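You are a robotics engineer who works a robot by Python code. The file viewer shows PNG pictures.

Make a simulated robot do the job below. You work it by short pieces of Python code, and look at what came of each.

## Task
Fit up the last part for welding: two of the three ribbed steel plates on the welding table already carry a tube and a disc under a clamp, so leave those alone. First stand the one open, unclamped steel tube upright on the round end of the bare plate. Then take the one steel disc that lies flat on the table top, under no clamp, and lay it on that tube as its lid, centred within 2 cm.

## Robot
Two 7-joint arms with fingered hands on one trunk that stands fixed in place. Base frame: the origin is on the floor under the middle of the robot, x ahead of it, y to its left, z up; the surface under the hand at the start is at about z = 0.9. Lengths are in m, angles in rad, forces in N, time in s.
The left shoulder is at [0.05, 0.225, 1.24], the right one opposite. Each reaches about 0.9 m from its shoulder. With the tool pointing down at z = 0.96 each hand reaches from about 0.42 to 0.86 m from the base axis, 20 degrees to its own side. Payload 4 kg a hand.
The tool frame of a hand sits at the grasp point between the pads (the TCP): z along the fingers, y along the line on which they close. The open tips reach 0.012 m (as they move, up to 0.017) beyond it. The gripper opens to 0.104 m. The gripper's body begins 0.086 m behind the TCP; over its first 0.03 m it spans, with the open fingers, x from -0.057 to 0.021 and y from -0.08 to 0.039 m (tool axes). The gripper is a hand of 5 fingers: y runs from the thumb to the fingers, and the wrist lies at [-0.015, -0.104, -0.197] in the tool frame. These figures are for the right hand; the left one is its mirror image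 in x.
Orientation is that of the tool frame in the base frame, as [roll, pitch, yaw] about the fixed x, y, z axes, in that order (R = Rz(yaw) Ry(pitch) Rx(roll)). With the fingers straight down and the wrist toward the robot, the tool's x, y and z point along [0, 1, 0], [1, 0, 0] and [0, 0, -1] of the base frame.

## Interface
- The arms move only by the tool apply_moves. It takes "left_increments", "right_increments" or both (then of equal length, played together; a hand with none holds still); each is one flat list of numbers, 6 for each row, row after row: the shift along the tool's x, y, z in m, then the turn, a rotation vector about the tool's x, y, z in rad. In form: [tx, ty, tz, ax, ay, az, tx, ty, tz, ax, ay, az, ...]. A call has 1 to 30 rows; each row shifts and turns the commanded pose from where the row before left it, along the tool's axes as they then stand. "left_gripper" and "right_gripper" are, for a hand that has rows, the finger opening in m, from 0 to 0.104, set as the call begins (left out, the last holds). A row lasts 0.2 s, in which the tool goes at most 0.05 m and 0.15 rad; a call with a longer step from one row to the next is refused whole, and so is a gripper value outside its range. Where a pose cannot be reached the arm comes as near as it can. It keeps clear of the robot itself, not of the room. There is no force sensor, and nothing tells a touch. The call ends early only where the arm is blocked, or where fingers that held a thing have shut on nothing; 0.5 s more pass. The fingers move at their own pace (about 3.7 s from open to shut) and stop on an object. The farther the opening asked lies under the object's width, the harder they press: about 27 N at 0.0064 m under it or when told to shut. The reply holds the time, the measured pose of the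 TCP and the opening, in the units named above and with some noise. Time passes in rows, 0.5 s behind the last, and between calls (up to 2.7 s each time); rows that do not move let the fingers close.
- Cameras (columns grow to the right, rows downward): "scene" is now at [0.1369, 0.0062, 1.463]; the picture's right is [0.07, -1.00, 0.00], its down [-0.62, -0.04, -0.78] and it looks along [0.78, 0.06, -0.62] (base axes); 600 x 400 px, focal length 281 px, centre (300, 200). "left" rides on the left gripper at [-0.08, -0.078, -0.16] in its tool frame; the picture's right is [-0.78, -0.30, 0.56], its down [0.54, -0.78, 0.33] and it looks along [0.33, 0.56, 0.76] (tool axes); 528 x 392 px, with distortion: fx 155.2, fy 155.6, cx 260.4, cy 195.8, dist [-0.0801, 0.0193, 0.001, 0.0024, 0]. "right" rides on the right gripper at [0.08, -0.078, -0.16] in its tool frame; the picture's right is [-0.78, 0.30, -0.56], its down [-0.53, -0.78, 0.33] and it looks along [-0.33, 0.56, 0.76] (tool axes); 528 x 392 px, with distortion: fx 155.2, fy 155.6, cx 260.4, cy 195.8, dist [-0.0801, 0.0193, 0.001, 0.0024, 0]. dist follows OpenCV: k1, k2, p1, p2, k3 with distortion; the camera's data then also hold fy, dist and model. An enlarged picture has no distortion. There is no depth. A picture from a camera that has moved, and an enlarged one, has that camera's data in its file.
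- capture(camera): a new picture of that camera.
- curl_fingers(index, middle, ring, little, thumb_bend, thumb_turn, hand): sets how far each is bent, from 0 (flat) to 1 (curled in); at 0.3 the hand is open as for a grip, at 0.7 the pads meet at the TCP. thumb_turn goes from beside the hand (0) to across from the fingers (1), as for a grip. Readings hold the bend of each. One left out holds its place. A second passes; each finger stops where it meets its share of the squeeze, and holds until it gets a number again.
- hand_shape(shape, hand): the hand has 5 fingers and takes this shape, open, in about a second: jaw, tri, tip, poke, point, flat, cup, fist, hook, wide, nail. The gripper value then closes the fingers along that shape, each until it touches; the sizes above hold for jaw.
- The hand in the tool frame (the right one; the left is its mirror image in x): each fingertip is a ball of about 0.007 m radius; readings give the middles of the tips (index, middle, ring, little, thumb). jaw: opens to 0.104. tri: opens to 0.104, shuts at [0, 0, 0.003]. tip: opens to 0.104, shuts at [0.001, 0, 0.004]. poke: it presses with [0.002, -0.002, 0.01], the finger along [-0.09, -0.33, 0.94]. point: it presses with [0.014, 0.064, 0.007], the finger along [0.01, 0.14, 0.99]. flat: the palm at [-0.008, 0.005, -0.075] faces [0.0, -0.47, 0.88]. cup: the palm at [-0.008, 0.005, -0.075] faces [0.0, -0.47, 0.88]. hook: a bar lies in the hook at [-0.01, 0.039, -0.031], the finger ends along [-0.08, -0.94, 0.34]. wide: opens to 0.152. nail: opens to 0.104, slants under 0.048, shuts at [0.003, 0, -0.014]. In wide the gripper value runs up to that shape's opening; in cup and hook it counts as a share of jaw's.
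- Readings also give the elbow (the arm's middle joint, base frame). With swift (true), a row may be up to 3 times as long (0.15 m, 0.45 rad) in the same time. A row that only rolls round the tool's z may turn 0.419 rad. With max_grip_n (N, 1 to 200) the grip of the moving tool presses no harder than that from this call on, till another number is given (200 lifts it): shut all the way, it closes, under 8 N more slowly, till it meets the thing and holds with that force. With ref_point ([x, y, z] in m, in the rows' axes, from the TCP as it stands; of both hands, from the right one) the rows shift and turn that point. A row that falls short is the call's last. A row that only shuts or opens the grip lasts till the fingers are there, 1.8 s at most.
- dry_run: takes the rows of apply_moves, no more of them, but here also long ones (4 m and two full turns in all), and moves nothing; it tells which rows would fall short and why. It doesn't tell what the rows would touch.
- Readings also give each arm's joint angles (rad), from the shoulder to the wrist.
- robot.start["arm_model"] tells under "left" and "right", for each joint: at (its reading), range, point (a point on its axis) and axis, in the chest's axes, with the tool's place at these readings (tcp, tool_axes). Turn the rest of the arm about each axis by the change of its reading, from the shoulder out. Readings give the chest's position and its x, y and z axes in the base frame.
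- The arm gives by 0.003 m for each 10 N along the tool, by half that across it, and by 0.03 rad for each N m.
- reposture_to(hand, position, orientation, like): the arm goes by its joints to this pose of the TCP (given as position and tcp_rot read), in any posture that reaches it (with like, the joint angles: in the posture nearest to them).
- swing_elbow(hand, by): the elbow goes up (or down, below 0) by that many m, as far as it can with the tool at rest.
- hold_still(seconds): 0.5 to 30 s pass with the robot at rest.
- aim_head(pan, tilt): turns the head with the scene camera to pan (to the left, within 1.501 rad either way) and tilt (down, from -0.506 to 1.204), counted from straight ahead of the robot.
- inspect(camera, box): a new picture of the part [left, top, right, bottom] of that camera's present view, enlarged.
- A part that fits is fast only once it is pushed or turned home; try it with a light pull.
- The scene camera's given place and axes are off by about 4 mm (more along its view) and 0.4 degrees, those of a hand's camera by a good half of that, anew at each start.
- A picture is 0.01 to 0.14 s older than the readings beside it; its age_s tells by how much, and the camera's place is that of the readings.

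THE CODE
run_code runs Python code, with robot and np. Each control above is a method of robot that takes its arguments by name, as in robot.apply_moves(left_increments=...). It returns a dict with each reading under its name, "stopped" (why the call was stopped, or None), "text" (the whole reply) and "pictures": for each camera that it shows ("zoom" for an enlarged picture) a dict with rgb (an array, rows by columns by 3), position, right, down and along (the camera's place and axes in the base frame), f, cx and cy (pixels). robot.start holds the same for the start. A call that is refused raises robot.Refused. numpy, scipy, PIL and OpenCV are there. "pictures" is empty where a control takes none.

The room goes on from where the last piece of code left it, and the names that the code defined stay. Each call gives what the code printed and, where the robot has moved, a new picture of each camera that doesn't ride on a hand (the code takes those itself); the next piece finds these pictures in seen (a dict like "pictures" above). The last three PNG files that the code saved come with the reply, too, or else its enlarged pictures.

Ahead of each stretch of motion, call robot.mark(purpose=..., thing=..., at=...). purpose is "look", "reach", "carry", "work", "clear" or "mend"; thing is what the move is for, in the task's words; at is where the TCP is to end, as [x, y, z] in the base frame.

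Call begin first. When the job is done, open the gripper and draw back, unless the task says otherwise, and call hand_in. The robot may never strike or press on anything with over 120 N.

Request:
begin()

```text
The code runs in /workdir/runs/start0.
clock: 0.0
left_position: [0.4852, 0.2471, 1.1771]
left_tcp_rot: [3.141, -0.001, 1.617]
left_opening: 0.1035
left_shape: jaw
left_bend: [0.3, 0.3, 0.3, 0.3, 0.3, 0.97]
left_fingertips: [[-0.0065, 0.0582, 0.0031], [0.011, 0.0589, 0.0045], [0.0279, 0.06, -0.001], [0.0429, 0.057, -0.0191], [0.0003, -0.0597, 0.0015]]
left_joint angles: [1.351, 0.997, -0.843, 2.149, 1.168, -1.782, 0.983]
left_elbow: [0.2534, 0.5121, 1.2114]
right_position: [0.5316, -0.1545, 1.2032]
right_tcp_rot: [-3.141, 0.0, 1.619]
right_opening: 0.1038
right_shape: jaw
right_bend: [0.3, 0.3, 0.3, 0.3, 0.3, 0.97]
right_fingertips: [[0.0067, 0.0578, 0.003], [-0.0101, 0.0589, 0.0035], [-0.0272, 0.0594, -0.0006], [-0.0436, 0.0563, -0.0193], [-0.0003, -0.0589, 0.0018]]
right_joint angles: [1.843, 0.805, -1.41, 1.95, 1.304, -1.536, 1.089]
right_elbow: [0.2983, -0.4652, 1.3119]
chest position: [-0.0005, 0.0002, 1.2402]
chest axes: [[1.0, 0.0, 0.0], [0.0, 1.0, 0.0], [0.0, 0.0, 1.0]]
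head pan, tilt: [0.072, 0.668]
at 0 s; pictures: scene
```

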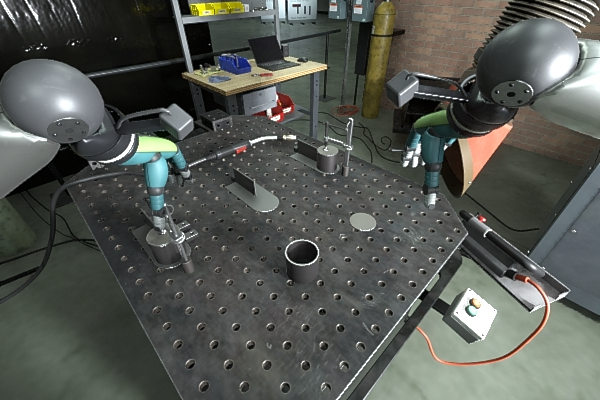

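```python
import pprint
print(robot.start.keys())
pprint.pprint(robot.start['arm_model'])
p=robot.start['pictures']['scene']
print({k:v for k,v in p.items() if k!='rgb'})
from PIL import Image
Z={}
for n,b in dict(tube=[262,225,342,295],disc=[330,195,400,245],plate=[210,155,300,220]).items():
    r=robot.inspect(camera='scene',box=b)
    z=r['pictures']['zoom'];Z[n]=z
    print(n,z['rgb'].shape,{k:v for k,v in z.items() if k!='rgb'})
    Image.fromarray(z['rgb']).save(n+'.png')
```

```text
dict_keys(['stopped', 'text', 'clock', 'left_position', 'left_tcp_rot', 'left_opening', 'left_shape', 'left_bend', 'left_fingertips', 'left_joint angles', 'left_elbow', 'right_position', 'right_tcp_rot', 'right_opening', 'right_shape', 'right_bend', 'right_fingertips', 'right_joint angles', 'right_elbow', 'chest position', 'chest axes', 'head pan, tilt', 'pictures', 'arm_model'])
{'left': {'at': [1.35001,
                 0.99711,
                 -0.84317,
                 2.14885,
                 1.16693,
                 -1.78128,
                 0.98314],
          'axis': [[0.0, -1.0, 0.0],
                   [0.219, 0.0, 0.9757],
                   [-0.5296, -0.8399, 0.1189],
                   [0.3815, -0.361, -0.851],
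                   [-0.3452, 0.7984, -0.4934],
                   [-0.6386, -0.5851, -0.4999],
                   [-0.6005, -0.0274, 0.7991]],
          'point': [[0.05, 0.155, 0.0],
                    [0.05, 0.225, 0.0],
                    [0.1056, 0.3132, -0.0125],
                    [0.2505, 0.5108, -0.0314],
                    [0.3041, 0.4362, 0.0243],
                    [0.3816, 0.257, 0.1351],
                    [0.4146, 0.2585, 0.0911]],
          'range': [[-1.15192, 2.96706],
                    [-0.40143, 2.56563],
                    [-2.56563, 2.56563],
                    [0.03491, 2.51327],
                    [-2.86234, 2.86234],
                    [-2.00713, 2.00713],
                    [-3.00197, 3.00197]],
          'slides': [False, False, False, False, False, False, False],
          'tcp': [0.4865, 0.2468, -0.0623],
          'tool_axes': [[-0.0465, 0.9989, -0.0006],
                        [0.9989, 0.0465, -0.0008],
                        [-0.0008, -0.0007, -1.0]]},
 'right': {'at': [1.84307,
                  0.80407,
                  -1.4104,
                  1.95006,
                  1.30411,
                  -1.53606,
                  1.08943],
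           'axis': [[0.0, -1.0, 0.0],
                    [0.2689, 0.0, -0.9632],
                    [0.6683, -0.7202, 0.1865],
                    [-0.3762, -0.1108, 0.9199],
                    [0.3488, 0.9029, 0.2514],
                    [0.7289, -0.4299, 0.5328],
                    [0.6009, 0.0287, -0.7988]],
           'point': [[0.05, -0.155, 0.0],
                     [0.05, -0.225, 0.0],
                     [0.1202, -0.3006, 0.0196],
                     [0.2967, -0.4634, 0.0722],
                     [0.3507, -0.3763, 0.1047],
                     [0.429, -0.1737, 0.1612],
                     [0.4621, -0.1721, 0.1172]],
           'range': [[-1.15192, 2.96706],
                     [-0.40143, 2.56563],
                     [-2.56563, 2.56563],
                     [0.03491, 2.51327],
                     [-2.86234, 2.86234],
                     [-2.00713, 2.00713],
                     [-3.00197, 3.00197]],
           'slides': [False, False, False, False, False, False, False],
           'tcp': [0.5326, -0.1537, -0.0361],
           'tool_axes': [[-0.0465, 0.9989, 0.0009],
                         [0.9989, 0.0465, -0.0003],
                         [-0.0004, 0.0008, -1.0]]}}
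{'position': array([0.1369, 0.0062, 1.463 ]), 'right': array([ 0.0719, -0.9974,  0.    ]), 'down': array([-0.6182, -0.0445, -0.7847]), 'along': array([ 0.7827,  0.0564, -0.6198]), 'f': 281.0, 'cx': 300.0, 'cy': 200.0, 'age_s': 0.035}
tube (400, 600, 3) {'position': array([0.1369, 0.0062, 1.463 ]), 'right': array([ 0.0719, -0.9974,  0.    ]), 'down': array([-0.6182, -0.0445, -0.7847]), 'along': array([ 0.7827,  0.0564, -0.6198]), 'f': 1605.5, 'cx': 288.6, 'cy': -142.9, 'age_s': 0.035}
disc (400, 600, 3) {'position': array([0.1369, 0.0062, 1.463 ]), 'right': array([ 0.0719, -0.9974,  0.    ]), 'down': array([-0.6182, -0.0445, -0.7847]), 'along': array([ 0.7827,  0.0564, -0.6198]), 'f': 2247.7, 'cx': -220.0, 'cy': 40.0, 'age_s': 0.035}
plate (400, 600, 3) {'position': array([0.1369, 0.0062, 1.463 ]), 'right': array([ 0.0719, -0.9974,  0.    ]), 'down': array([-0.6182, -0.0445, -0.7847]), 'along': array([ 0.7827,  0.0564, -0.6198]), 'f': 1729.0, 'cx': 576.9, 'cy': 276.9, 'age_s': 0.035}
at 0 s; pictures: tube.png, disc.png, plate.png
```

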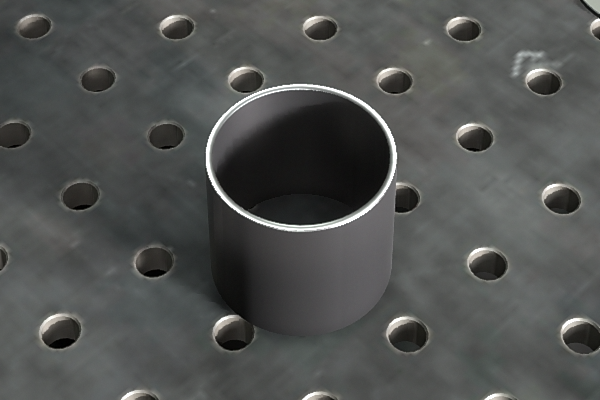

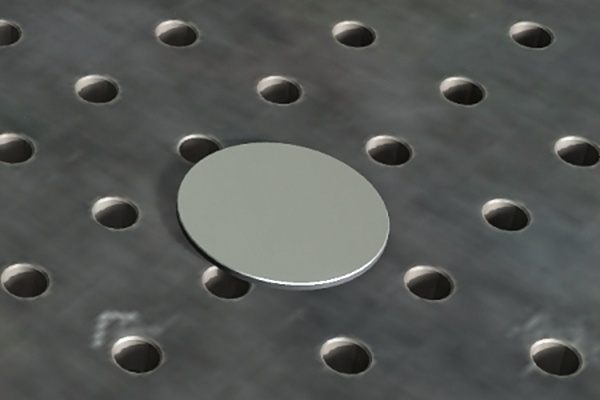

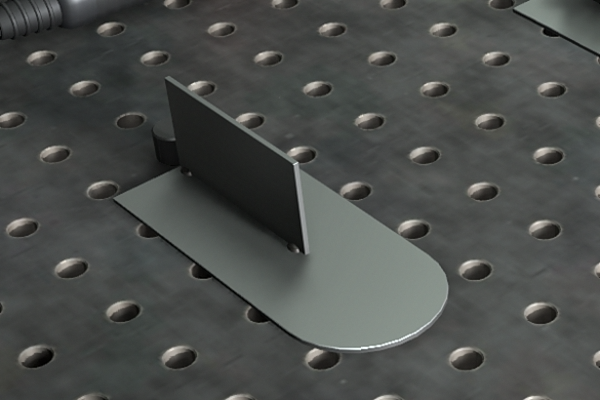

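```python
for n,b in dict(done1=[280,110,380,185],done2=[120,200,230,285]).items():
    r=robot.inspect(camera='scene',box=b)
    z=r['pictures']['zoom'];Z[n]=z
    Image.fromarray(z['rgb']).save(n+'.png')
H0={}
for c in ['left','right']:
    r=robot.capture(camera=c)
    H0[c]=r['pictures'][c]
    print({k:v for k,v in H0[c].items() if k!='rgb'})
Image.fromarray(np.hstack([H0['left']['rgb'],H0['right']['rgb']])).resize((1584,588)).save('hands.png')
```

```text
{'position': array([0.4133, 0.1631, 1.3386]), 'right': array([-0.2611, -0.7895, -0.5553]), 'down': array([-0.8009,  0.4984, -0.3319]), 'along': array([ 0.5389,  0.3581, -0.7625]), 'f': 155.2, 'cx': 260.4, 'cy': 195.8, 'fy': 155.6, 'dist': array([-0.0801,  0.0193,  0.001 ,  0.0024,  0.    ]), 'model': 'radial', 'age_s': 0.046}
{'position': array([ 0.4515, -0.0766,  1.3637]), 'right': array([ 0.3331, -0.7607,  0.5572]), 'down': array([-0.7506, -0.5716, -0.3314]), 'along': array([ 0.5705, -0.3078, -0.7614]), 'f': 155.2, 'cx': 260.4, 'cy': 195.8, 'fy': 155.6, 'dist': array([-0.0801,  0.0193,  0.001 ,  0.0024,  0.    ]), 'model': 'radial', 'age_s': 0.025}
at 0 s; pictures: done1.png, done2.png, hands.png
```

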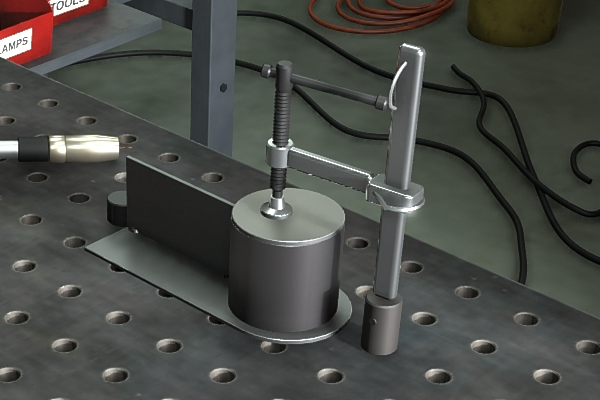

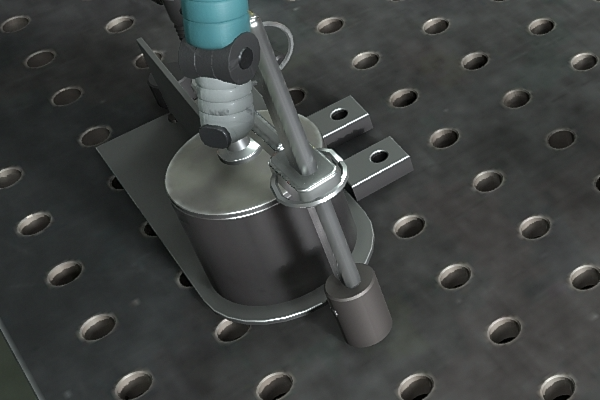

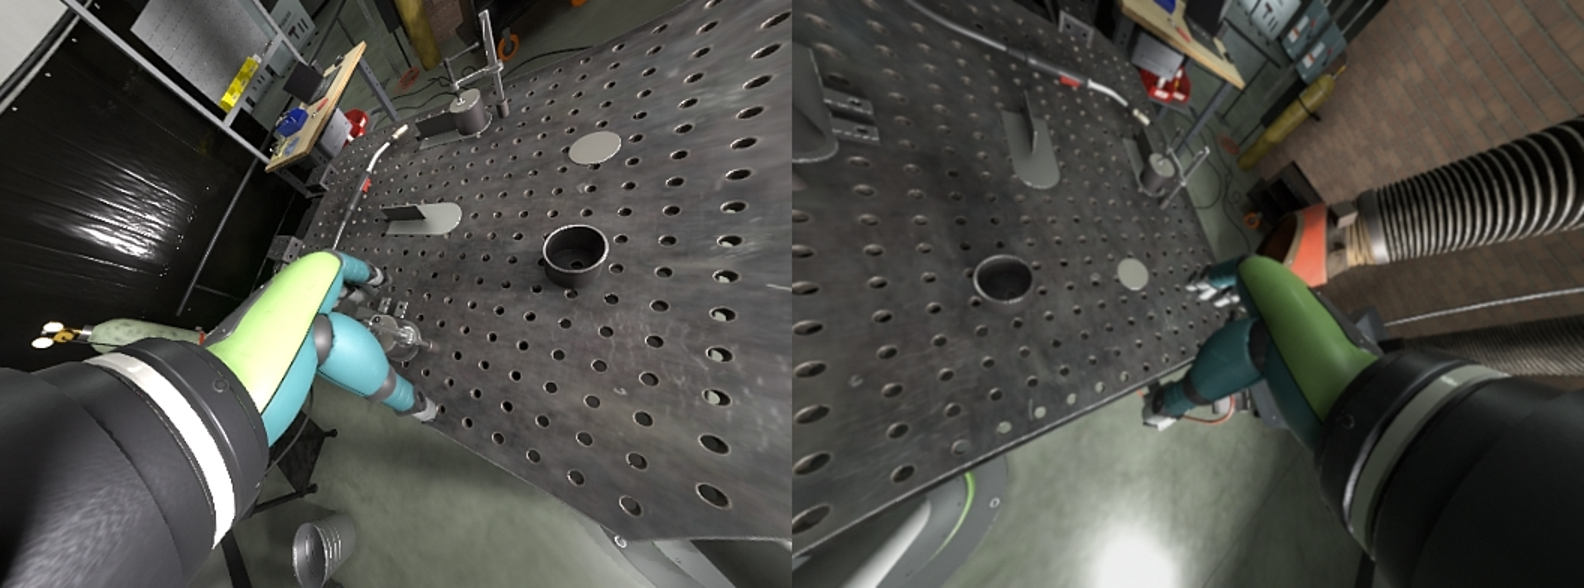

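```python
import cv2
def ray(c,u,v):
    if 'dist' in c and c.get('dist') is not None and np.any(c['dist']):
        K=np.array([[c['f'],0,c['cx']],[0,c.get('fy',c['f']),c['cy']],[0,0,1]])
        x,y=cv2.undistortPointsIter(np.array([[[u,v]]],float),K,np.array(c['dist']),None,None,(3,100,1e-9))[0,0]
    else:
        x=(u-c['cx'])/c['f'];y=(v-c['cy'])/c.get('fy',c['f'])
    d=x*c['right']+y*c['down']+c['along']
    return d/np.linalg.norm(d)
def onz(c,u,v,z):
    d=ray(c,u,v);return c['position']+d*(z-c['position'][2])/d[2]
def proj(c,P):
    P=np.atleast_2d(P)-c['position']
    X=np.stack([P@c['right'],P@c['down'],P@c['along']],1)
    if 'dist' in c and c.get('dist') is not None and np.any(c['dist']):
        K=np.array([[c['f'],0,c['cx']],[0,c.get('fy',c['f']),c['cy']],[0,0,1]])
        return cv2.projectPoints(X,np.zeros(3),np.zeros(3),K,np.array(c['dist']))[0][:,0]
    return np.stack([c['cx']+c['f']*X[:,0]/X[:,2],c['cy']+c.get('fy',c['f'])*X[:,1]/X[:,2]],1)
def tri(obs):
    A=np.zeros((3,3));b=np.zeros(3)
    for c,u,v in obs:
        d=ray(c,u,v);M=np.eye(3)-np.outer(d,d);A+=M;b+=M@c['position']
    P=np.linalg.solve(A,b)
    return P,[np.linalg.norm(np.cross(P-c['position'],ray(c,u,v))) for c,u,v in obs]
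ims=[]
for n,cam,b in [('Ltube','left',[348,140,420,200]),('Ldisc','left',[365,75,431,123]),('Lplate','left',[245,120,320,170]),('Rtube','right',[105,160,177,212]),('Rdisc','right',[195,160,261,206]),('Rplate','right',[115,60,205,135])]:
    z=robot.inspect(camera=cam,box=b)['pictures']['zoom'];Z[n]=z
    print(n,z['rgb'].shape,{k:v for k,v in z.items() if k!='rgb'})
for n in ['tube','disc','plate']:
    Image.fromarray(np.hstack([Z['L'+n]['rgb'],Z['R'+n]['rgb']])).save('h'+n+'.png')
for uv in [(35,26),(177,27),(320,28),(464,29),(98,79),(246,79),(395,80),(544,82),(60,331),(233,332),(408,335),(582,335)]:
    print(uv,onz(Z['tube'],*uv,0.9))
```

```text
Ltube (393, 528, 3) {'position': array([0.4133, 0.1631, 1.3386]), 'right': array([-0.2611, -0.7895, -0.5553]), 'down': array([-0.8009,  0.4984, -0.3319]), 'along': array([ 0.5389,  0.3581, -0.7625]), 'f': 948.2, 'cx': -531.2, 'cy': 366.7, 'age_s': 0.046}
Ldisc (393, 528, 3) {'position': array([0.4133, 0.1631, 1.3386]), 'right': array([-0.2611, -0.7895, -0.5553]), 'down': array([-0.8009,  0.4984, -0.3319]), 'along': array([ 0.5389,  0.3581, -0.7625]), 'f': 1091.7, 'cx': -769.5, 'cy': 926.2, 'age_s': 0.046}
Lplate (393, 528, 3) {'position': array([0.4133, 0.1631, 1.3386]), 'right': array([-0.2611, -0.7895, -0.5553]), 'down': array([-0.8009,  0.4984, -0.3319]), 'along': array([ 0.5389,  0.3581, -0.7625]), 'f': 1064.9, 'cx': 108.2, 'cy': 552.0, 'age_s': 0.046}
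Rtube (393, 528, 3) {'position': array([ 0.4515, -0.0766,  1.3637]), 'right': array([ 0.3331, -0.7607,  0.5572]), 'down': array([-0.7506, -0.5716, -0.3314]), 'along': array([ 0.5705, -0.3078, -0.7614]), 'f': 988.3, 'cx': 1073.9, 'cy': 265.2, 'age_s': 0.025}
Rdisc (393, 528, 3) {'position': array([ 0.4515, -0.0766,  1.3637]), 'right': array([ 0.3331, -0.7607,  0.5572]), 'down': array([-0.7506, -0.5716, -0.3314]), 'along': array([ 0.5705, -0.3078, -0.7614]), 'f': 1214.0, 'cx': 523.5, 'cy': 298.7, 'age_s': 0.025}
Rplate (393, 528, 3) {'position': array([ 0.4515, -0.0766,  1.3637]), 'right': array([ 0.3331, -0.7607,  0.5572]), 'down': array([-0.7506, -0.5716, -0.3314]), 'along': array([ 0.5705, -0.3078, -0.7614]), 'f': 700.9, 'cx': 755.1, 'cy': 673.6, 'age_s': 0.025}
(35, 26) [0.70307157 0.17394535 0.9       ]
(177, 27) [0.70746342 0.10314231 0.9       ]
(320, 28) [0.711885   0.03194038 0.9       ]
(464, 29) [ 0.71633627 -0.03965961  0.9       ]
(98, 79) [0.6693371  0.13658607 0.9       ]
(246, 79) [0.67446105 0.06550637 0.9       ]
(395, 80) [ 0.67895815 -0.00606678  0.9       ]
(544, 82) [ 0.68278608 -0.07750929  0.9       ]
(60, 331) [0.52702666 0.12871588 0.9       ]
(233, 332) [0.53166847 0.05760094 0.9       ]
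(408, 335) [ 0.53539849 -0.01426623  0.9       ]
(582, 335) [ 0.54053934 -0.08558038  0.9       ]
at 0 s; pictures: htube.png, hdisc.png, hplate.png
```

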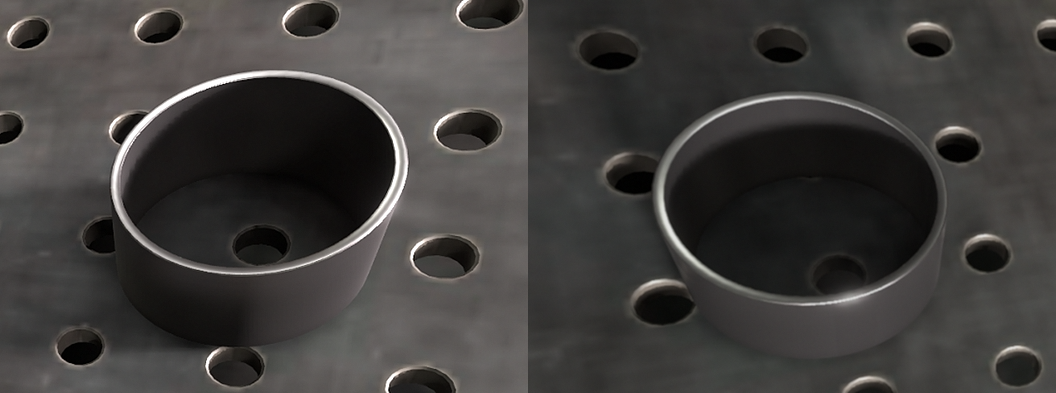

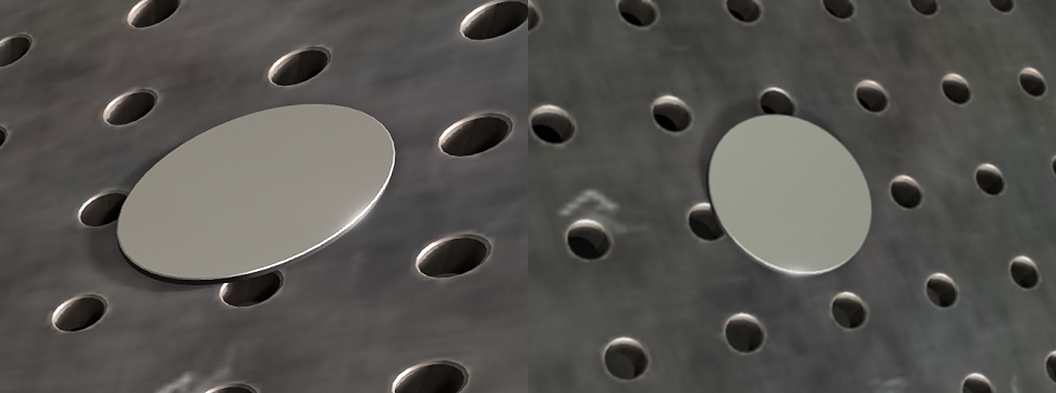

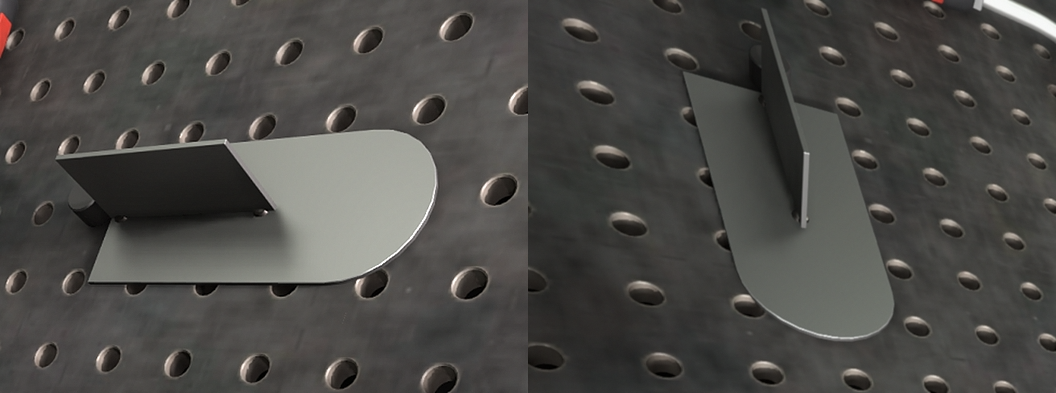

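```python
from scipy.optimize import least_squares
from scipy.spatial.transform import Rotation as Rot
holes={
'tube':[(35,26),(177,27),(320,28),(464,29),(98,79),(246,79),(395,80),(544,82),(166,135),(475,137),(81,195),(561,199),(154,261),(488,264),(60,331),(233,332),(408,335),(582,335)],
'disc':[(177,34),(354,34),(531,34),(97,89),(280,90),(462,91),(389,151),(115,213),(506,215),(25,281),(429,283),(137,355),(346,356),(556,357)],
'plate':[(41,59),(154,59),(269,59),(382,59),(496,59),(84,89),(317,89),(434,89),(551,90),(369,121),(489,122),(55,154),(424,155),(549,156),(483,191),(413,229),(22,228),(71,268),(475,270),(123,311),(541,313),(36,356),(179,357),(467,359)],
'Ltube':[(28,33),(158,26),(310,18),(468,130),(445,257),(80,346),(235,367),(261,245)],
'Ldisc':[(299,66),(130,106),(475,135),(453,256),(79,313)],
'Lplate':[(456,26),(368,40),(289,52),(218,63),(153,73),(94,82),(429,109),(499,189),(470,284),(341,373),(255,368),(178,363),(108,359),(46,355)],
'Rtube':[(608-528,50),(781-528,45),(929-528,39),(957-528,145),(987-528,253),(662-528,302),(1018-528,366)],
'Rdisc':[(552-528,124),(671-528,114),(871-528,96),(956-528,88),(1031-528,81),(905-528,191),(989-528,179),(588-528,240),(626-528,358),(744-528,332),(848-528,310),(941-528,290),(1023-528,272)],
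'Rplate':[(581-528,30),(595-528,92),(611-528,157),(627-528,223),(645-528,293),(663-528,365),(856-528,379),(917-528,326),(986-528,335),(968-528,280),(951-528,227),(932-528,176),(1032-528,291)]}
def camid(n): return 1 if n[0]=='L' else 2 if n[0]=='R' else 0
def corr(c,x):
    c=dict(c);R=Rot.from_rotvec(x[3:6]).as_matrix()
    c['position']=c['position']+x[:3]
    for k in['right','down','along']: c[k]=R@c[k]
    return c
o0=np.array([0.7119,0.0319]);th0=np.arctan2(0.0044,0.0712)+np.pi/4
def R2(t):return np.array([[np.cos(t),-np.sin(t)],[np.sin(t),np.cos(t)]])
idx={}
for n,h in holes.items():
    P=np.array([onz(Z[n],*uv,0.902)[:2] for uv in h]);g=(P-o0)@R2(th0)/0.05
    idx[n]=np.round(g);print(n,np.round((g-idx[n]).mean(0),2),np.round((g-idx[n]).std(0),2))
def res(x,fix=False):
    r=[]
    for n,h in holes.items():
        c=corr(Z[n],x[5+6*camid(n):11+6*camid(n)])
        P=x[:2]+(idx[n]*x[4])@R2(x[2]).T
        P=np.c_[P,np.full(len(P),x[3])]
        r+=list(((proj(c,P)-np.array(h))/1.0).ravel())
    s=np.array([.004]*3+[.007]*3+([.0024]*3+[.004]*3)*2)
    r+=list(x[5:]/s)
    if fix:r.append((x[4]-.05)*1e6)
    return np.array(r)
for fix in(False,True):
    s=least_squares(res,np.r_[o0,th0,0.9,0.05,np.zeros(18)],args=(fix,),x_scale=0.01)
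    print(np.round(s.x[:5],4),np.round(s.x[5:].reshape(3,6),4),s.fun.std(),np.sqrt(np.diag(np.linalg.inv(s.jac.T@s.jac)))[:5])
BA=s.x
```

```text
tube [-0.03  0.04] [0.01 0.01]
disc [-0.05 -0.01] [0.01 0.02]
plate [-0.02  0.02] [0.01 0.02]
Ltube [0.06 0.08] [0.01 0.02]
Ldisc [0.02 0.03] [0.01 0.02]
Lplate [0.11 0.03] [0.02 0.02]
Rtube [0.08 0.09] [0.02 0.01]
Rdisc [0.06 0.04] [0.01 0.02]
Rplate [0.14 0.06] [0.02 0.02]
[0.7124 0.037  0.8422 0.9021 0.0505] [[ 0.      0.0026  0.001   0.0054 -0.0012 -0.001 ]
 [-0.0004 -0.0006 -0.0005  0.0016 -0.0014  0.0022]
 [ 0.0004 -0.0004  0.0001  0.0003  0.0009 -0.0013]] 0.4518489160444387 [0.00362039 0.00178687 0.00256146 0.0048776  0.00050036]
[0.7089 0.037  0.8422 0.9071 0.05  ] [[ 0.0027  0.0029 -0.      0.0054 -0.0012 -0.001 ]
 [-0.0007 -0.0019 -0.0002  0.0016 -0.0014  0.0021]
 [-0.0003  0.0008  0.0002  0.0004  0.001  -0.0013]] 0.4560674912083715 [1.60395688e-03 1.78254248e-03 2.56297022e-03 1.60459403e-03
 9.99998000e-07]
at 0 s; pictures: none, as the robot has not moved
```

```python
C={n:corr(Z[n],BA[5+6*camid(n):11+6*camid(n)]) for n in Z}
def fitc(obs,x0,zfix=None):
    def f(x):
        z=x[2] if zfix is None else zfix
        r=[np.linalg.norm(onz(c,u,v,z)[:2]-x[:2])-x[3] for c,pts in obs for u,v in pts]
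        return np.array(r+[1e-3*(x[2]-z)])
    s=least_squares(f,x0);return np.round(s.x,4),s.fun.std()
rim=[(C['tube'],[(206,157),(398,158),(301,84),(301,232),(233,105),(370,106),(234,210),(369,211)]),
(C['Ltube'],[(111,188),(408,160),(275,70),(245,275)]),
(C['Rtube'],[(653-528,192),(946-528,203),(797-528,92),(808-528,307)])]
print('rim',fitc(rim,[.56,.03,.98,.04]))
disc=[(C['disc'],[(178,200),(389,222),(268,142),(300,285)]),(C['Ldisc'],[(118,230),(395,155),(315,104),(195,279)]),(C['Rdisc'],[(709-528,180),(872-528,208),(778-528,115),(803-528,273)])]
print('disc',fitc(disc,[.76,-.13,.91,.04]))
print('tube base',onz(C['tube'],301,336,BA[3]))
print('rib top near',tri([(C['plate'],297,164),(C['Lplate'],226,141),(C['Rplate'],806-528,153)]))
print('rib top far',tri([(C['plate'],167,77),(C['Lplate'],57,157),(C['Rplate'],764-528,9)]))
print('rib bot near',tri([(C['plate'],307,253),(C['Lplate'],274,210),(C['Rplate'],803-528,227)]))
print('corner',tri([(C['plate'],113,198),(C['Lplate'],89,282),(C['Rplate'],683-528,71)]))
arc=[(C['plate'],[(448,290),(436,319),(400,343),(355,349),(310,340),(440,265)]),(C['Lplate'],[(437,180),(420,143),(385,130),(420,235),(370,272)]),(C['Rplate'],[(894-528,300),(880-528,329),(840-528,339),(790-528,326),(750-528,295)])]
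print('arc',fitc(arc,[.84,.17,.91,.05]))
for n,b in dict(d1=[347,208,379,234],t1=[283,236,321,262]).items():
    z=robot.inspect(camera='scene',box=b)['pictures']['zoom'];Z[n]=z
    Image.fromarray(z['rgb']).save(n+'.png')
```

```text
rim (array([0.5684, 0.0369, 0.9737, 0.0383]), np.float64(0.00029778979047084613))
disc (array([ 0.7528, -0.1273,  0.9091,  0.0378]), np.float64(0.00021372585438278872))
tube base [0.53057291 0.03483441 0.90706965]
rib top near (array([0.84986016, 0.20440185, 0.96790907]), [np.float64(0.0003095201382893065), np.float64(0.00017751644004062897), np.float64(0.00014608286603312034)])
rib top far (array([0.92837671, 0.29131984, 0.96734543]), [np.float64(0.00022680016670619126), np.float64(0.0002263853950872739), np.float64(9.909953439892064e-05)])
rib bot near (array([0.85194667, 0.20595854, 0.90862561]), [np.float64(0.0007436873198499892), np.float64(0.0006845317654833219), np.float64(0.00013892126724057696)])
corner (array([0.8943056 , 0.32158796, 0.90921124]), [np.float64(0.00036144935477220517), np.float64(0.0006058529084422285), np.float64(0.0003490418652001337)])
arc (array([0.8189, 0.1705, 0.9104, 0.0444]), np.float64(0.0008668053511287809))
at 0 s; pictures: d1.png, t1.png
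```

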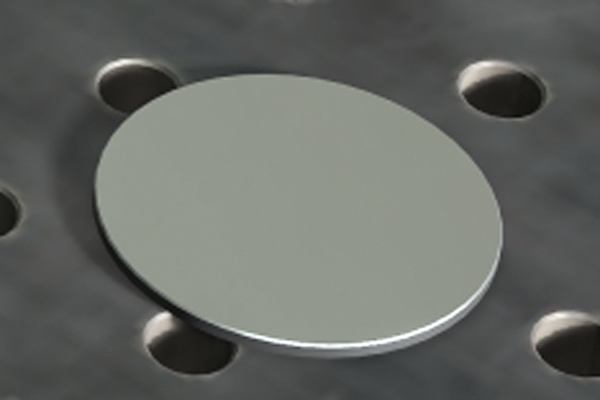

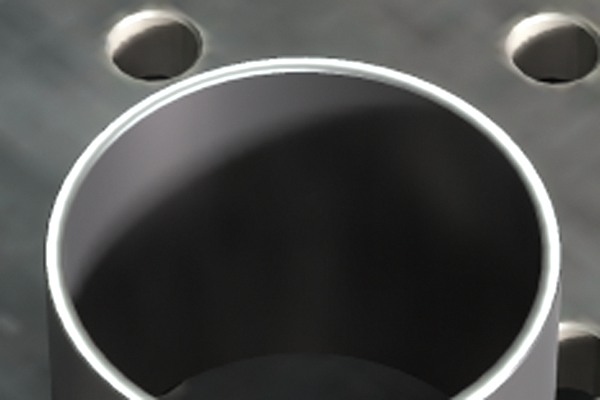

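```python
ims=[]
for cam,b in [('scene',[390,130,450,175]),('scene',[405,175,460,215])]:
    ims.append(robot.inspect(camera=cam,box=b)['pictures']['zoom']['rgb'])
Image.fromarray(np.hstack(ims)).save('f1.png')
ims=[]
for cam,b in [('left',[215,160,275,205]),('left',[250,245,310,290]),('right',[250,165,310,210]),('right',[215,248,275,293])]:
    ims.append(robot.inspect(camera=cam,box=b)['pictures']['zoom']['rgb'])
Image.fromarray(np.vstack([np.hstack(ims[:2]),np.hstack(ims[2:])])).save('f2.png')
S=corr(robot.start['pictures']['scene'],BA[5:11])
for uv in[(345,398),(467,232),(430,280),(185,398),(70,195)]: print(uv,onz(S,*uv,0.906))
print('done1 lid',fitc([(C['done1'],[(231,214),(345,217),(288,188),(290,243)])],[1,0,.98,.04],zfix=0.980))
print('done1 arc',fitc([(C['done1'],[(351,305),(340,328),(300,342),(260,336),(345,293)])],[1,0,.91,.04],zfix=0.910))
print('done2 lid',fitc([(C['done2'],[(165,180),(220,216),(270,203),(180,148),(322,140)])],[.6,.4,.98,.04],zfix=0.980))
print('clamp2 base',onz(C['done2'],366,325,.907),'blocks',onz(C['done2'],412,160,.92),onz(C['done2'],370,120,.92))
print('clamp1 base',onz(C['done1'],379,345,.907))
```

```text
(345, 398) [ 0.31046403 -0.05197847  0.906     ]
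(467, 232) [ 0.73115975 -0.41250072  0.906     ]
(430, 280) [ 0.56196319 -0.26371457  0.906     ]
(185, 398) [0.29168461 0.21823568 0.906     ]
(70, 195) [0.82294221 0.82206918 0.906     ]
done1 lid (array([ 1.0451, -0.0235,  0.98  ,  0.0383]), np.float64(0.00017792268308569013))
done1 arc (array([ 1.0425, -0.0274,  0.91  ,  0.0447]), np.float64(0.0007560843334715302))
done2 lid (array([0.5971, 0.3755, 0.98  , 0.038 ]), np.float64(0.00022261469931335757))
clamp2 base [0.55420969 0.31347184 0.907     ] blocks [0.6608457 0.3245236 0.92     ] [0.69195214 0.36146007 0.92      ]
clamp1 base [ 1.00142482 -0.0887203   0.907     ]
at 0 s; pictures: f1.png, f2.png
```

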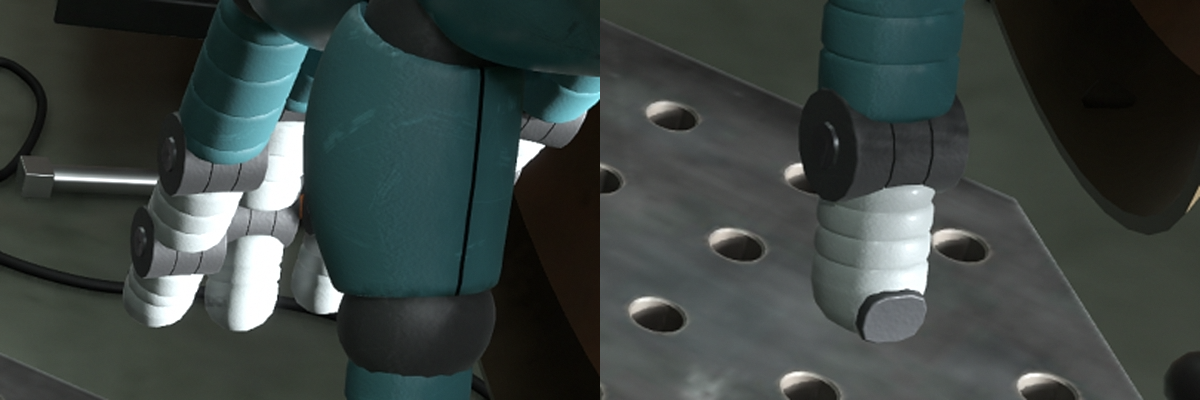

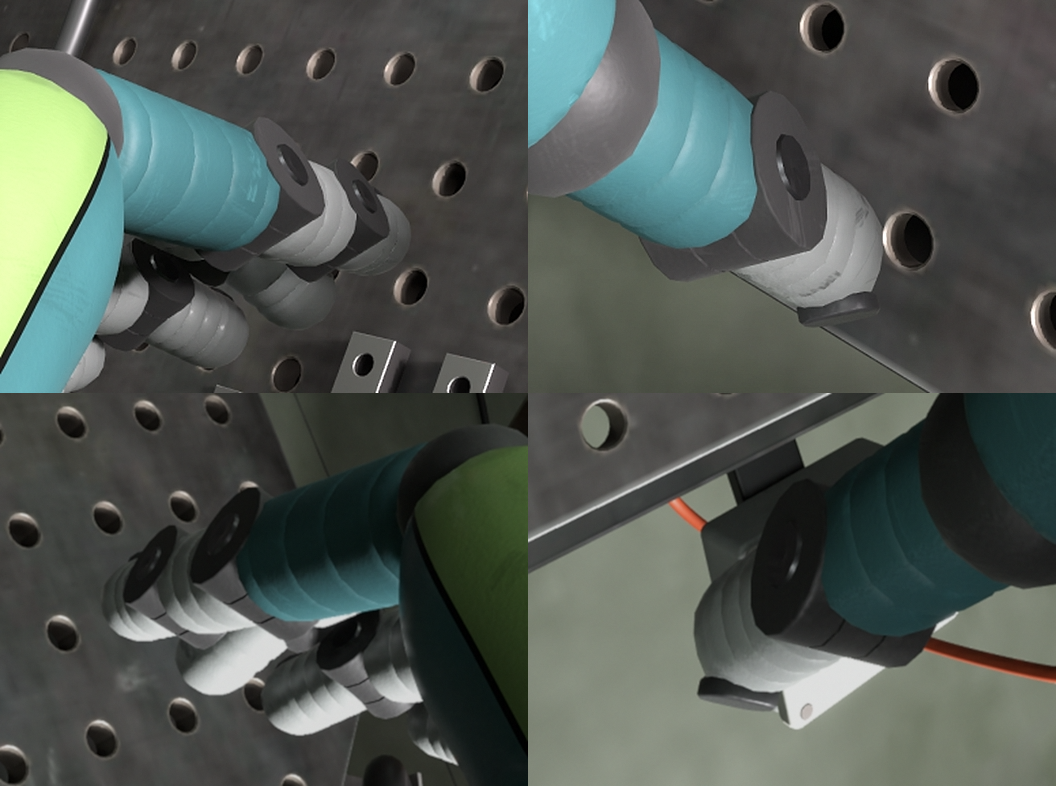

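```python
AM=robot.start['arm_model'];CH=np.array([0,0,1.24])
def fk(h,q):
    m=AM[h];R=np.eye(3);t=np.zeros(3);pts=[]
    for i in range(7):
        a=np.array(m['axis'][i]);a/=np.linalg.norm(a);p=np.array(m['point'][i])
        pts.append(R@p+t+CH)
        Ri=Rot.from_rotvec(a*(q[i]-m['at'][i])).as_matrix()
        t=R@(p-Ri@p)+t;R=R@Ri
    return R@np.array(m['tcp'])+t+CH,R@np.array(m['tool_axes']).T,np.array(pts)
R0=np.array([[0,1,0],[1,0,0],[0,0,-1.]]).T
def ori(yaw=0,ly=0,lx=0):
    # yaw about base z, then lean about tool y, then about tool x (deg)
    return Rot.from_euler('z',yaw,degrees=True).as_matrix()@R0@Rot.from_euler('y',ly,degrees=True).as_matrix()@Rot.from_euler('x',lx,degrees=True).as_matrix()
def rpy2R(r):return Rot.from_euler('xyz',r).as_matrix()
cmd={h:(np.array(robot.start[h+'_position']),rpy2R(robot.start[h+'_tcp_rot'])) for h in['left','right']}
def rows_for(h,poses,start=None):
    p,R=start or cmd[h];rows=[]
    for p2,R2_ in poses:
        rows+=list(R.T@(np.array(p2)-p))+list(Rot.from_matrix(R.T@R2_).as_rotvec());p,R=np.array(p2),R2_
    return [float(v) for v in rows]
def dry(h,poses):
    return robot.dry_run(**{h+'_increments':rows_for(h,poses)})['text']
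# clamp height
b=onz(C['done1'],379,345,.907);d=ray(C['done1'],410,47);o=C['done1']['position']
t=np.linalg.norm(b[:2]-o[:2])/np.linalg.norm(d[:2]);print('clamp top',o+t*d)
pts=fk('left',AM['left']['at'])[2];print(np.linalg.norm(pts[3]-pts[1]),np.linalg.norm(pts[5]-pts[3]))
for e in[0.035,0.2,0.4,0.6,0.8]:
    q=np.array(AM['left']['at']);q[3]=e;pts=fk('left',q)[2];print(e,np.linalg.norm(pts[5]-pts[1]))
W={'left':np.array([.015,-.104,-.197]),'right':np.array([-.015,-.104,-.197])};SH={'left':np.array([.05,.225,1.24]),'right':np.array([.05,-.225,1.24])}
for name,h,P in[('place','left',[.819,.171,.958]),('disc','left',[.753,-.127,.91]),('lidR','right',[.819,.171,.982])]:
    print(name)
    for ly in[-30,-20,-10,0,10,20,30,40]:
        print(ly,[(yaw,round(float(np.linalg.norm(P+ori(yaw,ly)@W[h]-SH[h])),3)) for yaw in[-75,-60,-45,-30,-15,0,15,30,60]])
print(ori(0,20)@W['left'])
```

```text
clamp top [ 1.00155865 -0.08753448  1.1158723 ]
0.3505251060908477 0.33064164891918874
0.035 0.6805835099594137
0.2 0.6805920756937399
0.4 0.6744032908605542
0.6 0.6614820829187156
0.8 0.6419579168980504
place
-30 [(-75, 0.861), (-60, 0.827), (-45, 0.79), (-30, 0.75), (-15, 0.712), (0, 0.678), (15, 0.651), (30, 0.634), (60, 0.638)]
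-20 [(-75, 0.83), (-60, 0.798), (-45, 0.764), (-30, 0.73), (-15, 0.699), (0, 0.673), (15, 0.655), (30, 0.647), (60, 0.663)]
-10 [(-75, 0.797), (-60, 0.767), (-45, 0.738), (-30, 0.71), (-15, 0.688), (0, 0.671), (15, 0.663), (30, 0.664), (60, 0.691)]
0 [(-75, 0.763), (-60, 0.736), (-45, 0.712), (-30, 0.692), (-15, 0.678), (0, 0.672), (15, 0.673), (30, 0.683), (60, 0.722)]
10 [(-75, 0.73), (-60, 0.706), (-45, 0.687), (-30, 0.675), (-15, 0.671), (0, 0.674), (15, 0.686), (30, 0.705), (60, 0.755)]
20 [(-75, 0.697), (-60, 0.677), (-45, 0.664), (-30, 0.66), (-15, 0.666), (0, 0.68), (15, 0.701), (30, 0.728), (60, 0.787)]
30 [(-75, 0.668), (-60, 0.651), (-45, 0.645), (-30, 0.649), (-15, 0.664), (0, 0.687), (15, 0.717), (30, 0.751), (60, 0.819)]
40 [(-75, 0.643), (-60, 0.629), (-45, 0.629), (-30, 0.641), (-15, 0.665), (0, 0.697), (15, 0.734), (30, 0.774), (60, 0.85)]
disc
-30 [(-75, 0.832), (-60, 0.793), (-45, 0.755), (-30, 0.719), (-15, 0.688), (0, 0.667), (15, 0.656), (30, 0.658), (60, 0.696)]
-20 [(-75, 0.803), (-60, 0.769), (-45, 0.737), (-30, 0.709), (-15, 0.687), (0, 0.674), (15, 0.671), (30, 0.679), (60, 0.721)]
-10 [(-75, 0.774), (-60, 0.746), (-45, 0.721), (-30, 0.701), (-15, 0.689), (0, 0.685), (15, 0.691), (30, 0.704), (60, 0.751)]
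0 [(-75, 0.746), (-60, 0.723), (-45, 0.706), (-30, 0.696), (-15, 0.694), (0, 0.7), (15, 0.713), (30, 0.733), (60, 0.783)]
10 [(-75, 0.718), (-60, 0.703), (-45, 0.694), (-30, 0.694), (-15, 0.702), (0, 0.717), (15, 0.738), (30, 0.763), (60, 0.817)]
20 [(-75, 0.693), (-60, 0.685), (-45, 0.685), (-30, 0.695), (-15, 0.713), (0, 0.737), (15, 0.765), (30, 0.794), (60, 0.852)]
30 [(-75, 0.671), (-60, 0.67), (-45, 0.679), (-30, 0.699), (-15, 0.725), (0, 0.757), (15, 0.791), (30, 0.826), (60, 0.885)]
40 [(-75, 0.653), (-60, 0.659), (-45, 0.677), (-30, 0.705), (-15, 0.74), (0, 0.778), (15, 0.818), (30, 0.856), (60, 0.918)]
lidR
-30 [(-75, 0.977), (-60, 0.955), (-45, 0.927), (-30, 0.894), (-15, 0.86), (0, 0.825), (15, 0.793), (30, 0.765), (60, 0.736)]
-20 [(-75, 0.946), (-60, 0.922), (-45, 0.894), (-30, 0.864), (-15, 0.834), (0, 0.805), (15, 0.781), (30, 0.763), (60, 0.752)]
-10 [(-75, 0.913), (-60, 0.888), (-45, 0.86), (-30, 0.833), (-15, 0.808), (0, 0.786), (15, 0.771), (30, 0.763), (60, 0.77)]
0 [(-75, 0.881), (-60, 0.853), (-45, 0.827), (-30, 0.802), (-15, 0.783), (0, 0.769), (15, 0.763), (30, 0.765), (60, 0.791)]
10 [(-75, 0.849), (-60, 0.82), (-45, 0.794), (-30, 0.773), (-15, 0.759), (0, 0.753), (15, 0.756), (30, 0.768), (60, 0.813)]
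20 [(-75, 0.82), (-60, 0.789), (-45, 0.763), (-30, 0.746), (-15, 0.737), (0, 0.74), (15, 0.752), (30, 0.774), (60, 0.835)]
30 [(-75, 0.794), (-60, 0.761), (-45, 0.736), (-30, 0.722), (-15, 0.719), (0, 0.73), (15, 0.751), (30, 0.781), (60, 0.856)]
40 [(-75, 0.772), (-60, 0.738), (-45, 0.714), (-30, 0.702), (-15, 0.706), (0, 0.723), (15, 0.752), (30, 0.79), (60, 0.877)]
[-0.104      -0.05328258  0.19024975]
at 0 s; pictures: none, as the robot has not moved
```

```python
a=corr(robot.inspect(camera='scene',box=[390,130,450,175])['pictures']['zoom'],BA[5:11])
b=corr(robot.inspect(camera='scene',box=[405,175,460,215])['pictures']['zoom'],BA[5:11])
c=corr(robot.inspect(camera='right',box=[250,165,310,210])['pictures']['zoom'],BA[17:23])
d=corr(robot.inspect(camera='right',box=[215,248,275,293])['pictures']['zoom'],BA[17:23])
pR,RR=cmd['right']
for n,o in dict(PIP=[(a,168,165),(c,226,142)],DIP=[(a,138,240),(c,149,172)],IP=[(b,228,145),(d,262,162)],nail=[(b,293,315),(d,210,300)],nailtip=[(b,885,340),(d,172,300)]).items():
    P,e=tri(o);print(n,np.round(RR.T@(P-pR),4),np.round(e,4))
TUBE=np.array([0.569,0.0369]);PL=np.array([0.8196,0.1712]);DISC=np.array([0.7533,-0.1275])
Rg=ori(-35,20)
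print(dry('left',[([*TUBE,1.03],Rg),([*TUBE,0.958],Rg),([*TUBE,1.0],Rg),([*PL,0.99],Rg),([*PL,0.961],Rg),([*PL,1.02],Rg)]))
for yaw,ly,lx in[(-20,0,0),(-20,0,-6),(-65,30,0),(-60,25,-2),(-55,20,-3),(10,-20,0)]:
    print(yaw,ly,lx,dry('left',[([*PL,1.02],Rg),([*DISC,0.96],ori(yaw,ly,lx)),([*DISC,0.91],ori(yaw,ly,lx))]))
```

```text
PIP [ 0.015   0.0471 -0.0336] [0.0006 0.0006]
DIP [ 0.0163  0.0497 -0.0158] [0.0004 0.0004]
IP [ 0.0111 -0.0536 -0.0213] [0.0002 0.0002]
nail [ 0.0007 -0.0667 -0.0005] [0. 0.]
nailtip [-0.0287 -0.0823 -0.0077] [0.037 0.037]
every row is in reach
left fingertips at the last pose, as now bent (base frame): [[0.866, 0.134, 1.015], [0.876, 0.147, 1.02], [0.885, 0.158, 1.03], [0.887, 0.166, 1.053], [0.773, 0.205, 1.018]]
-20 0 0 left hand would fall short: row 2, 3 (row 2: joint 2 at its end (1 is at the shoulder); short by 0.026 m and 0.035 rad; no clear posture reaches the last pose from here)
left fingertips at the last pose, as now bent (base frame): [[0.807, -0.154, 0.908], [0.813, -0.138, 0.907], [0.82, -0.122, 0.911], [0.823, -0.107, 0.93], [0.699, -0.108, 0.909]]
-20 0 -6 every row is in reach
left fingertips at the last pose, as now bent (base frame): [[0.807, -0.154, 0.914], [0.814, -0.138, 0.913], [0.82, -0.122, 0.917], [0.82, -0.106, 0.936], [0.699, -0.108, 0.903]]
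-65 30 0 every row is in reach
left fingertips at the last pose, as now bent (base frame): [[0.775, -0.182, 0.905], [0.79, -0.177, 0.913], [0.802, -0.172, 0.925], [0.804, -0.168, 0.949], [0.73, -0.074, 0.909]]
-60 25 -2 every row is in reach
left fingertips at the last pose, as now bent (base frame): [[0.779, -0.181, 0.908], [0.793, -0.174, 0.914], [0.805, -0.168, 0.925], [0.809, -0.162, 0.948], [0.726, -0.076, 0.907]]
-55 20 -3 every row is in reach
left fingertips at the last pose, as now bent (base frame): [[0.783, -0.179, 0.909], [0.797, -0.17, 0.914], [0.809, -0.163, 0.923], [0.813, -0.155, 0.946], [0.722, -0.079, 0.906]]
10 -20 0 every row is in reach
left fingertips at the last pose, as now bent (base frame): [[0.812, -0.125, 0.91], [0.811, -0.109, 0.903], [0.809, -0.092, 0.901], [0.802, -0.072, 0.914], [0.696, -0.139, 0.909]]
at 0 s; pictures: scene, 024_zoom.png, 025_zoom.png, 026_zoom.png
```

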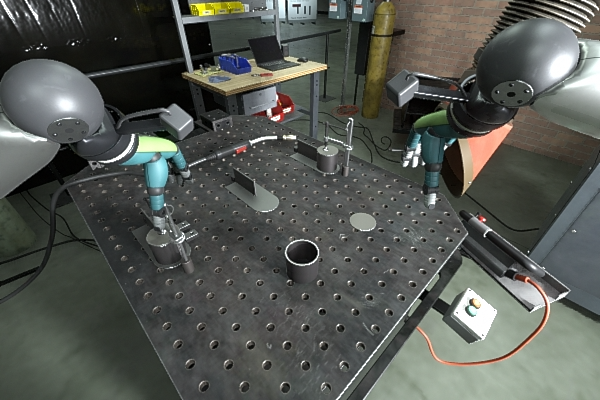

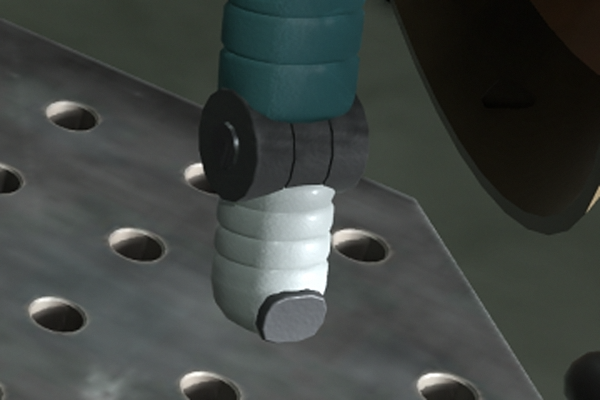

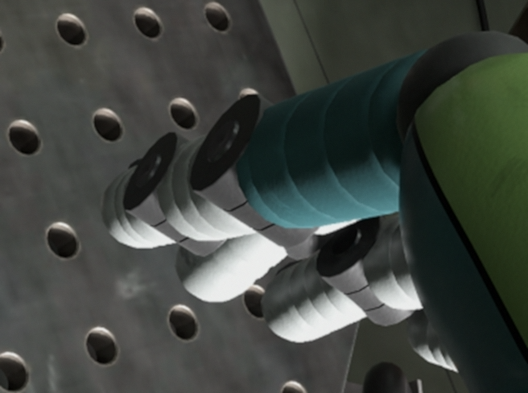

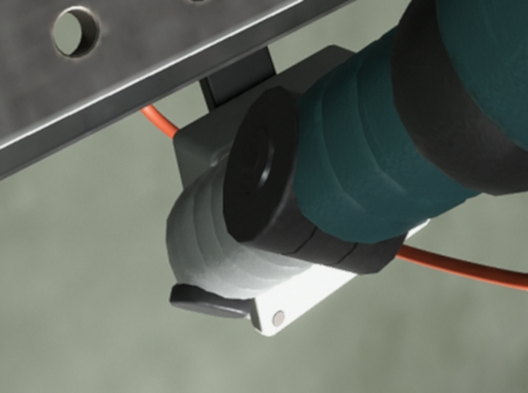

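```python
from scipy.spatial.transform import Slerp
from scipy.special import comb
def path(h,ctrl,R_end=None,step=0.04,astep=0.12,nmin=1,rot_frac=1.0):
    p0,Ra=cmd[h];R_end=Ra if R_end is None else R_end
    P=np.array([p0]+[np.array(c,float) for c in ctrl]);n=len(P)-1
    u=np.linspace(0,1,400);B=np.stack([comb(n,k)*u**k*(1-u)**(n-k) for k in range(n+1)],1)@P
    s=np.r_[0,np.cumsum(np.linalg.norm(np.diff(B,axis=0),axis=1))];L=s[-1]
    sl=Slerp([0,1],Rot.from_matrix([Ra,R_end]))
    for N in range(nmin,31):
        t=np.arange(1,N+1)/N;e=0.35*t+0.65*(0.5-0.5*np.cos(np.pi*t))
        poses=[(np.array([np.interp(x*L,s,B[:,i]) for i in range(3)]),sl(min(1,x/rot_frac)).as_matrix()) for x in e]
        r=np.array(rows_for(h,poses)).reshape(-1,6)
        if np.linalg.norm(r[:,:3],axis=1).max()<=step and np.linalg.norm(r[:,3:],axis=1).max()<=astep: return poses
    raise ValueError('too long')
def show(r,h='left'):
    print('stopped',r['stopped'],'t',r['clock'])
    for k in['position','tcp_rot','opening','bend','fingertips','joint angles','elbow']:print(' ',k,r[h+'_'+k])
    print('  err',np.round(np.array(r[h+'_position'])-cmd[h][0],4),np.round(Rot.from_matrix(cmd[h][1].T@rpy2R(r[h+'_tcp_rot'])).as_rotvec(),3))
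def go(h,poses,grip=None,**kw):
    global last
    a={h+'_increments':rows_for(h,poses)}
    if grip is not None:a[h+'_gripper']=grip
    r=robot.apply_moves(**a,**kw);cmd[h]=(np.array(poses[-1][0]),poses[-1][1]);last=r;show(r,h);return r
def tips(r,h='left'):
    return np.array(r[h+'_position'])+np.array(r[h+'_fingertips'])@rpy2R(r[h+'_tcp_rot']).T
def zoom(cam,P,half):
    c=robot.capture(camera=cam)['pictures'][cam];u,v=proj(c,P)[0];Hh,Ww=c['rgb'].shape[:2];hv=half*Hh/Ww
    return robot.inspect(camera=cam,box=[int(max(0,u-half)),int(max(0,v-hv)),int(min(Ww,u+half)),int(min(Hh,v+hv))])['pictures']['zoom']
def circ(c,z,r):
    t=np.linspace(0,2*np.pi,48,endpoint=False);return np.c_[c[0]+r*np.cos(t),c[1]+r*np.sin(t),np.full(48,z)]
def over(c,*sets):
    im=c['rgb'].copy()
    for P,col in zip(sets,[(255,0,0),(0,255,0),(255,255,0),(0,128,255)]):
        for u,v in proj(c,P):
            if abs(u)<3000 and abs(v)<3000: cv2.circle(im,(int(round(u)),int(round(v))),1,col,-1)
    return im
def save(name,*ims):
    h=max(i.shape[0] for i in ims)
    Image.fromarray(np.hstack([np.pad(i,((0,h-i.shape[0]),(0,0),(0,0))) for i in ims])).save(name)
xh=ori(-35)[:,0]
G=np.r_[TUBE,0.963]-0.003*xh
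robot.mark(purpose='reach',thing='open steel tube',at=G.tolist())
r=robot.hand_shape(shape='tri',hand='left');show(r)
r=go('left',path('left',[[G[0]-0.01,G[1]+0.02,1.15],G+[0,0,0.04]],Rg,step=0.045,rot_frac=0.9))
print(r['text']);print(r['pictures'].keys())
c=robot.capture(camera='left')['pictures']['left']
z=zoom('left',np.r_[TUBE,0.975],80)
save('a.png',over(c,circ(TUBE,.9737,.0381),tips(r)),over(z,circ(TUBE,.9737,.0381),tips(r),circ(TUBE,.907,.0381)))
V1=(c,z,r)
```

```text
stopped None t 0.9
  position [0.4852, 0.2471, 1.1771]
  tcp_rot [3.141, -0.001, 1.617]
  opening 0.1021
  bend [0.31, 0.3, 0.92, 0.92, 0.3, 0.97]
  fingertips [[-0.0088, 0.0577, 0.0029], [0.0081, 0.0597, 0.0041], [0.0248, -0.0082, -0.0505], [0.037, -0.008, -0.0561], [0.0003, -0.0597, 0.0015]]
  joint angles [1.351, 0.997, -0.843, 2.149, 1.166, -1.782, 0.983]
  elbow [0.2534, 0.5121, 1.2114]
  err [0. 0. 0.] [0. 0. 0.]
stopped None t 3.4
  position [0.5681, 0.0329, 1.0032]
  tcp_rot [3.14, -0.348, 0.962]
  opening 0.1021
  bend [0.31, 0.3, 0.95, 0.96, 0.3, 0.97]
  fingertips [[-0.0088, 0.0577, 0.0029], [0.0081, 0.0597, 0.0041], [0.0243, -0.0071, -0.056], [0.036, -0.009, -0.0617], [0.0002, -0.0599, 0.0019]]
  joint angles [1.255, 0.457, -1.33, 1.85, 0.665, -1.429, 0.599]
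  elbow [0.3588, 0.3639, 1.1432]
  err [ 0.0008 -0.0015  0.0002] [-0.001 -0.001 -0.002]
clock: 3.4
left_position: [0.5681, 0.0329, 1.0032]
left_tcp_rot: [3.14, -0.348, 0.962]
left_opening: 0.1021
left_shape: tri
left_bend: [0.31, 0.3, 0.95, 0.96, 0.3, 0.97]
left_fingertips: [[-0.0088, 0.0577, 0.0029], [0.0081, 0.0597, 0.0041], [0.0243, -0.0071, -0.056], [0.036, -0.009, -0.0617], [0.0002, -0.0599, 0.0019]]
left_joint angles: [1.255, 0.457, -1.33, 1.85, 0.665, -1.429, 0.599]
left_elbow: [0.3588, 0.3639, 1.1432]
right_position: [0.5316, -0.1545, 1.2031]
right_tcp_rot: [-3.141, 0.0, 1.619]
right_opening: 0.1038
right_shape: jaw
right_bend: [0.3, 0.3, 0.3, 0.3, 0.3, 0.97]
right_fingertips: [[0.0067, 0.0578, 0.003], [-0.0101, 0.0589, 0.0035], [-0.0272, 0.0594, -0.0006], [-0.0436, 0.0563, -0.0193], [-0.0003, -0.0589, 0.0018]]
right_joint angles: [1.843, 0.805, -1.41, 1.95, 1.304, -1.536, 1.089]
right_elbow: [0.2983, -0.4652, 1.3119]
left joints allow a turn about the tool's z of: [3.142, -2.443]
chest position: [-0.0005, 0.0001, 1.2402]
chest axes: [[1.0, 0.0, 0.0], [0.0, 1.0, 0.0001], [0.0, -0.0001, 1.0]]
head pan, tilt: [0.072, 0.668]
dict_keys([])
at 4 s; pictures: scene, a.png
```

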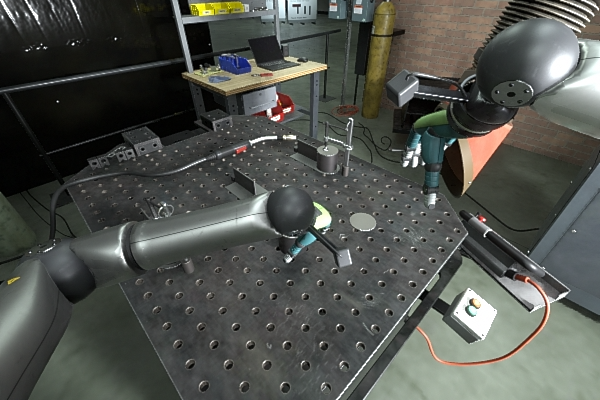

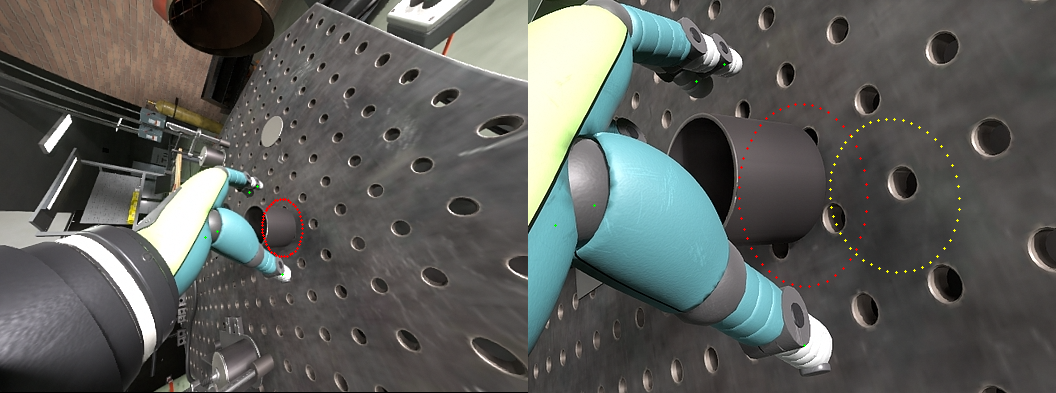

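```python
z1=zoom('left',[0.61,0.1,0.945],45)
z2=zoom('right',[0.61,0.1,0.945],45)
z3=robot.inspect(camera='scene',box=[200,150,390,290])['pictures']['zoom']
save('a.png',z1['rgb'],z2['rgb'])
cr=robot.capture(camera='right')['pictures']['right']
save('b.png',over(corr(z3,BA[5:11]),circ(DISC,.909,.038),circ(PL,.909,.045)),over(corr(cr,BA[17:23]),circ(DISC,.909,.038)[::3],circ(PL,.909,.045)[::3]))
```

```text
at 4 s; pictures: a.png, b.png
```

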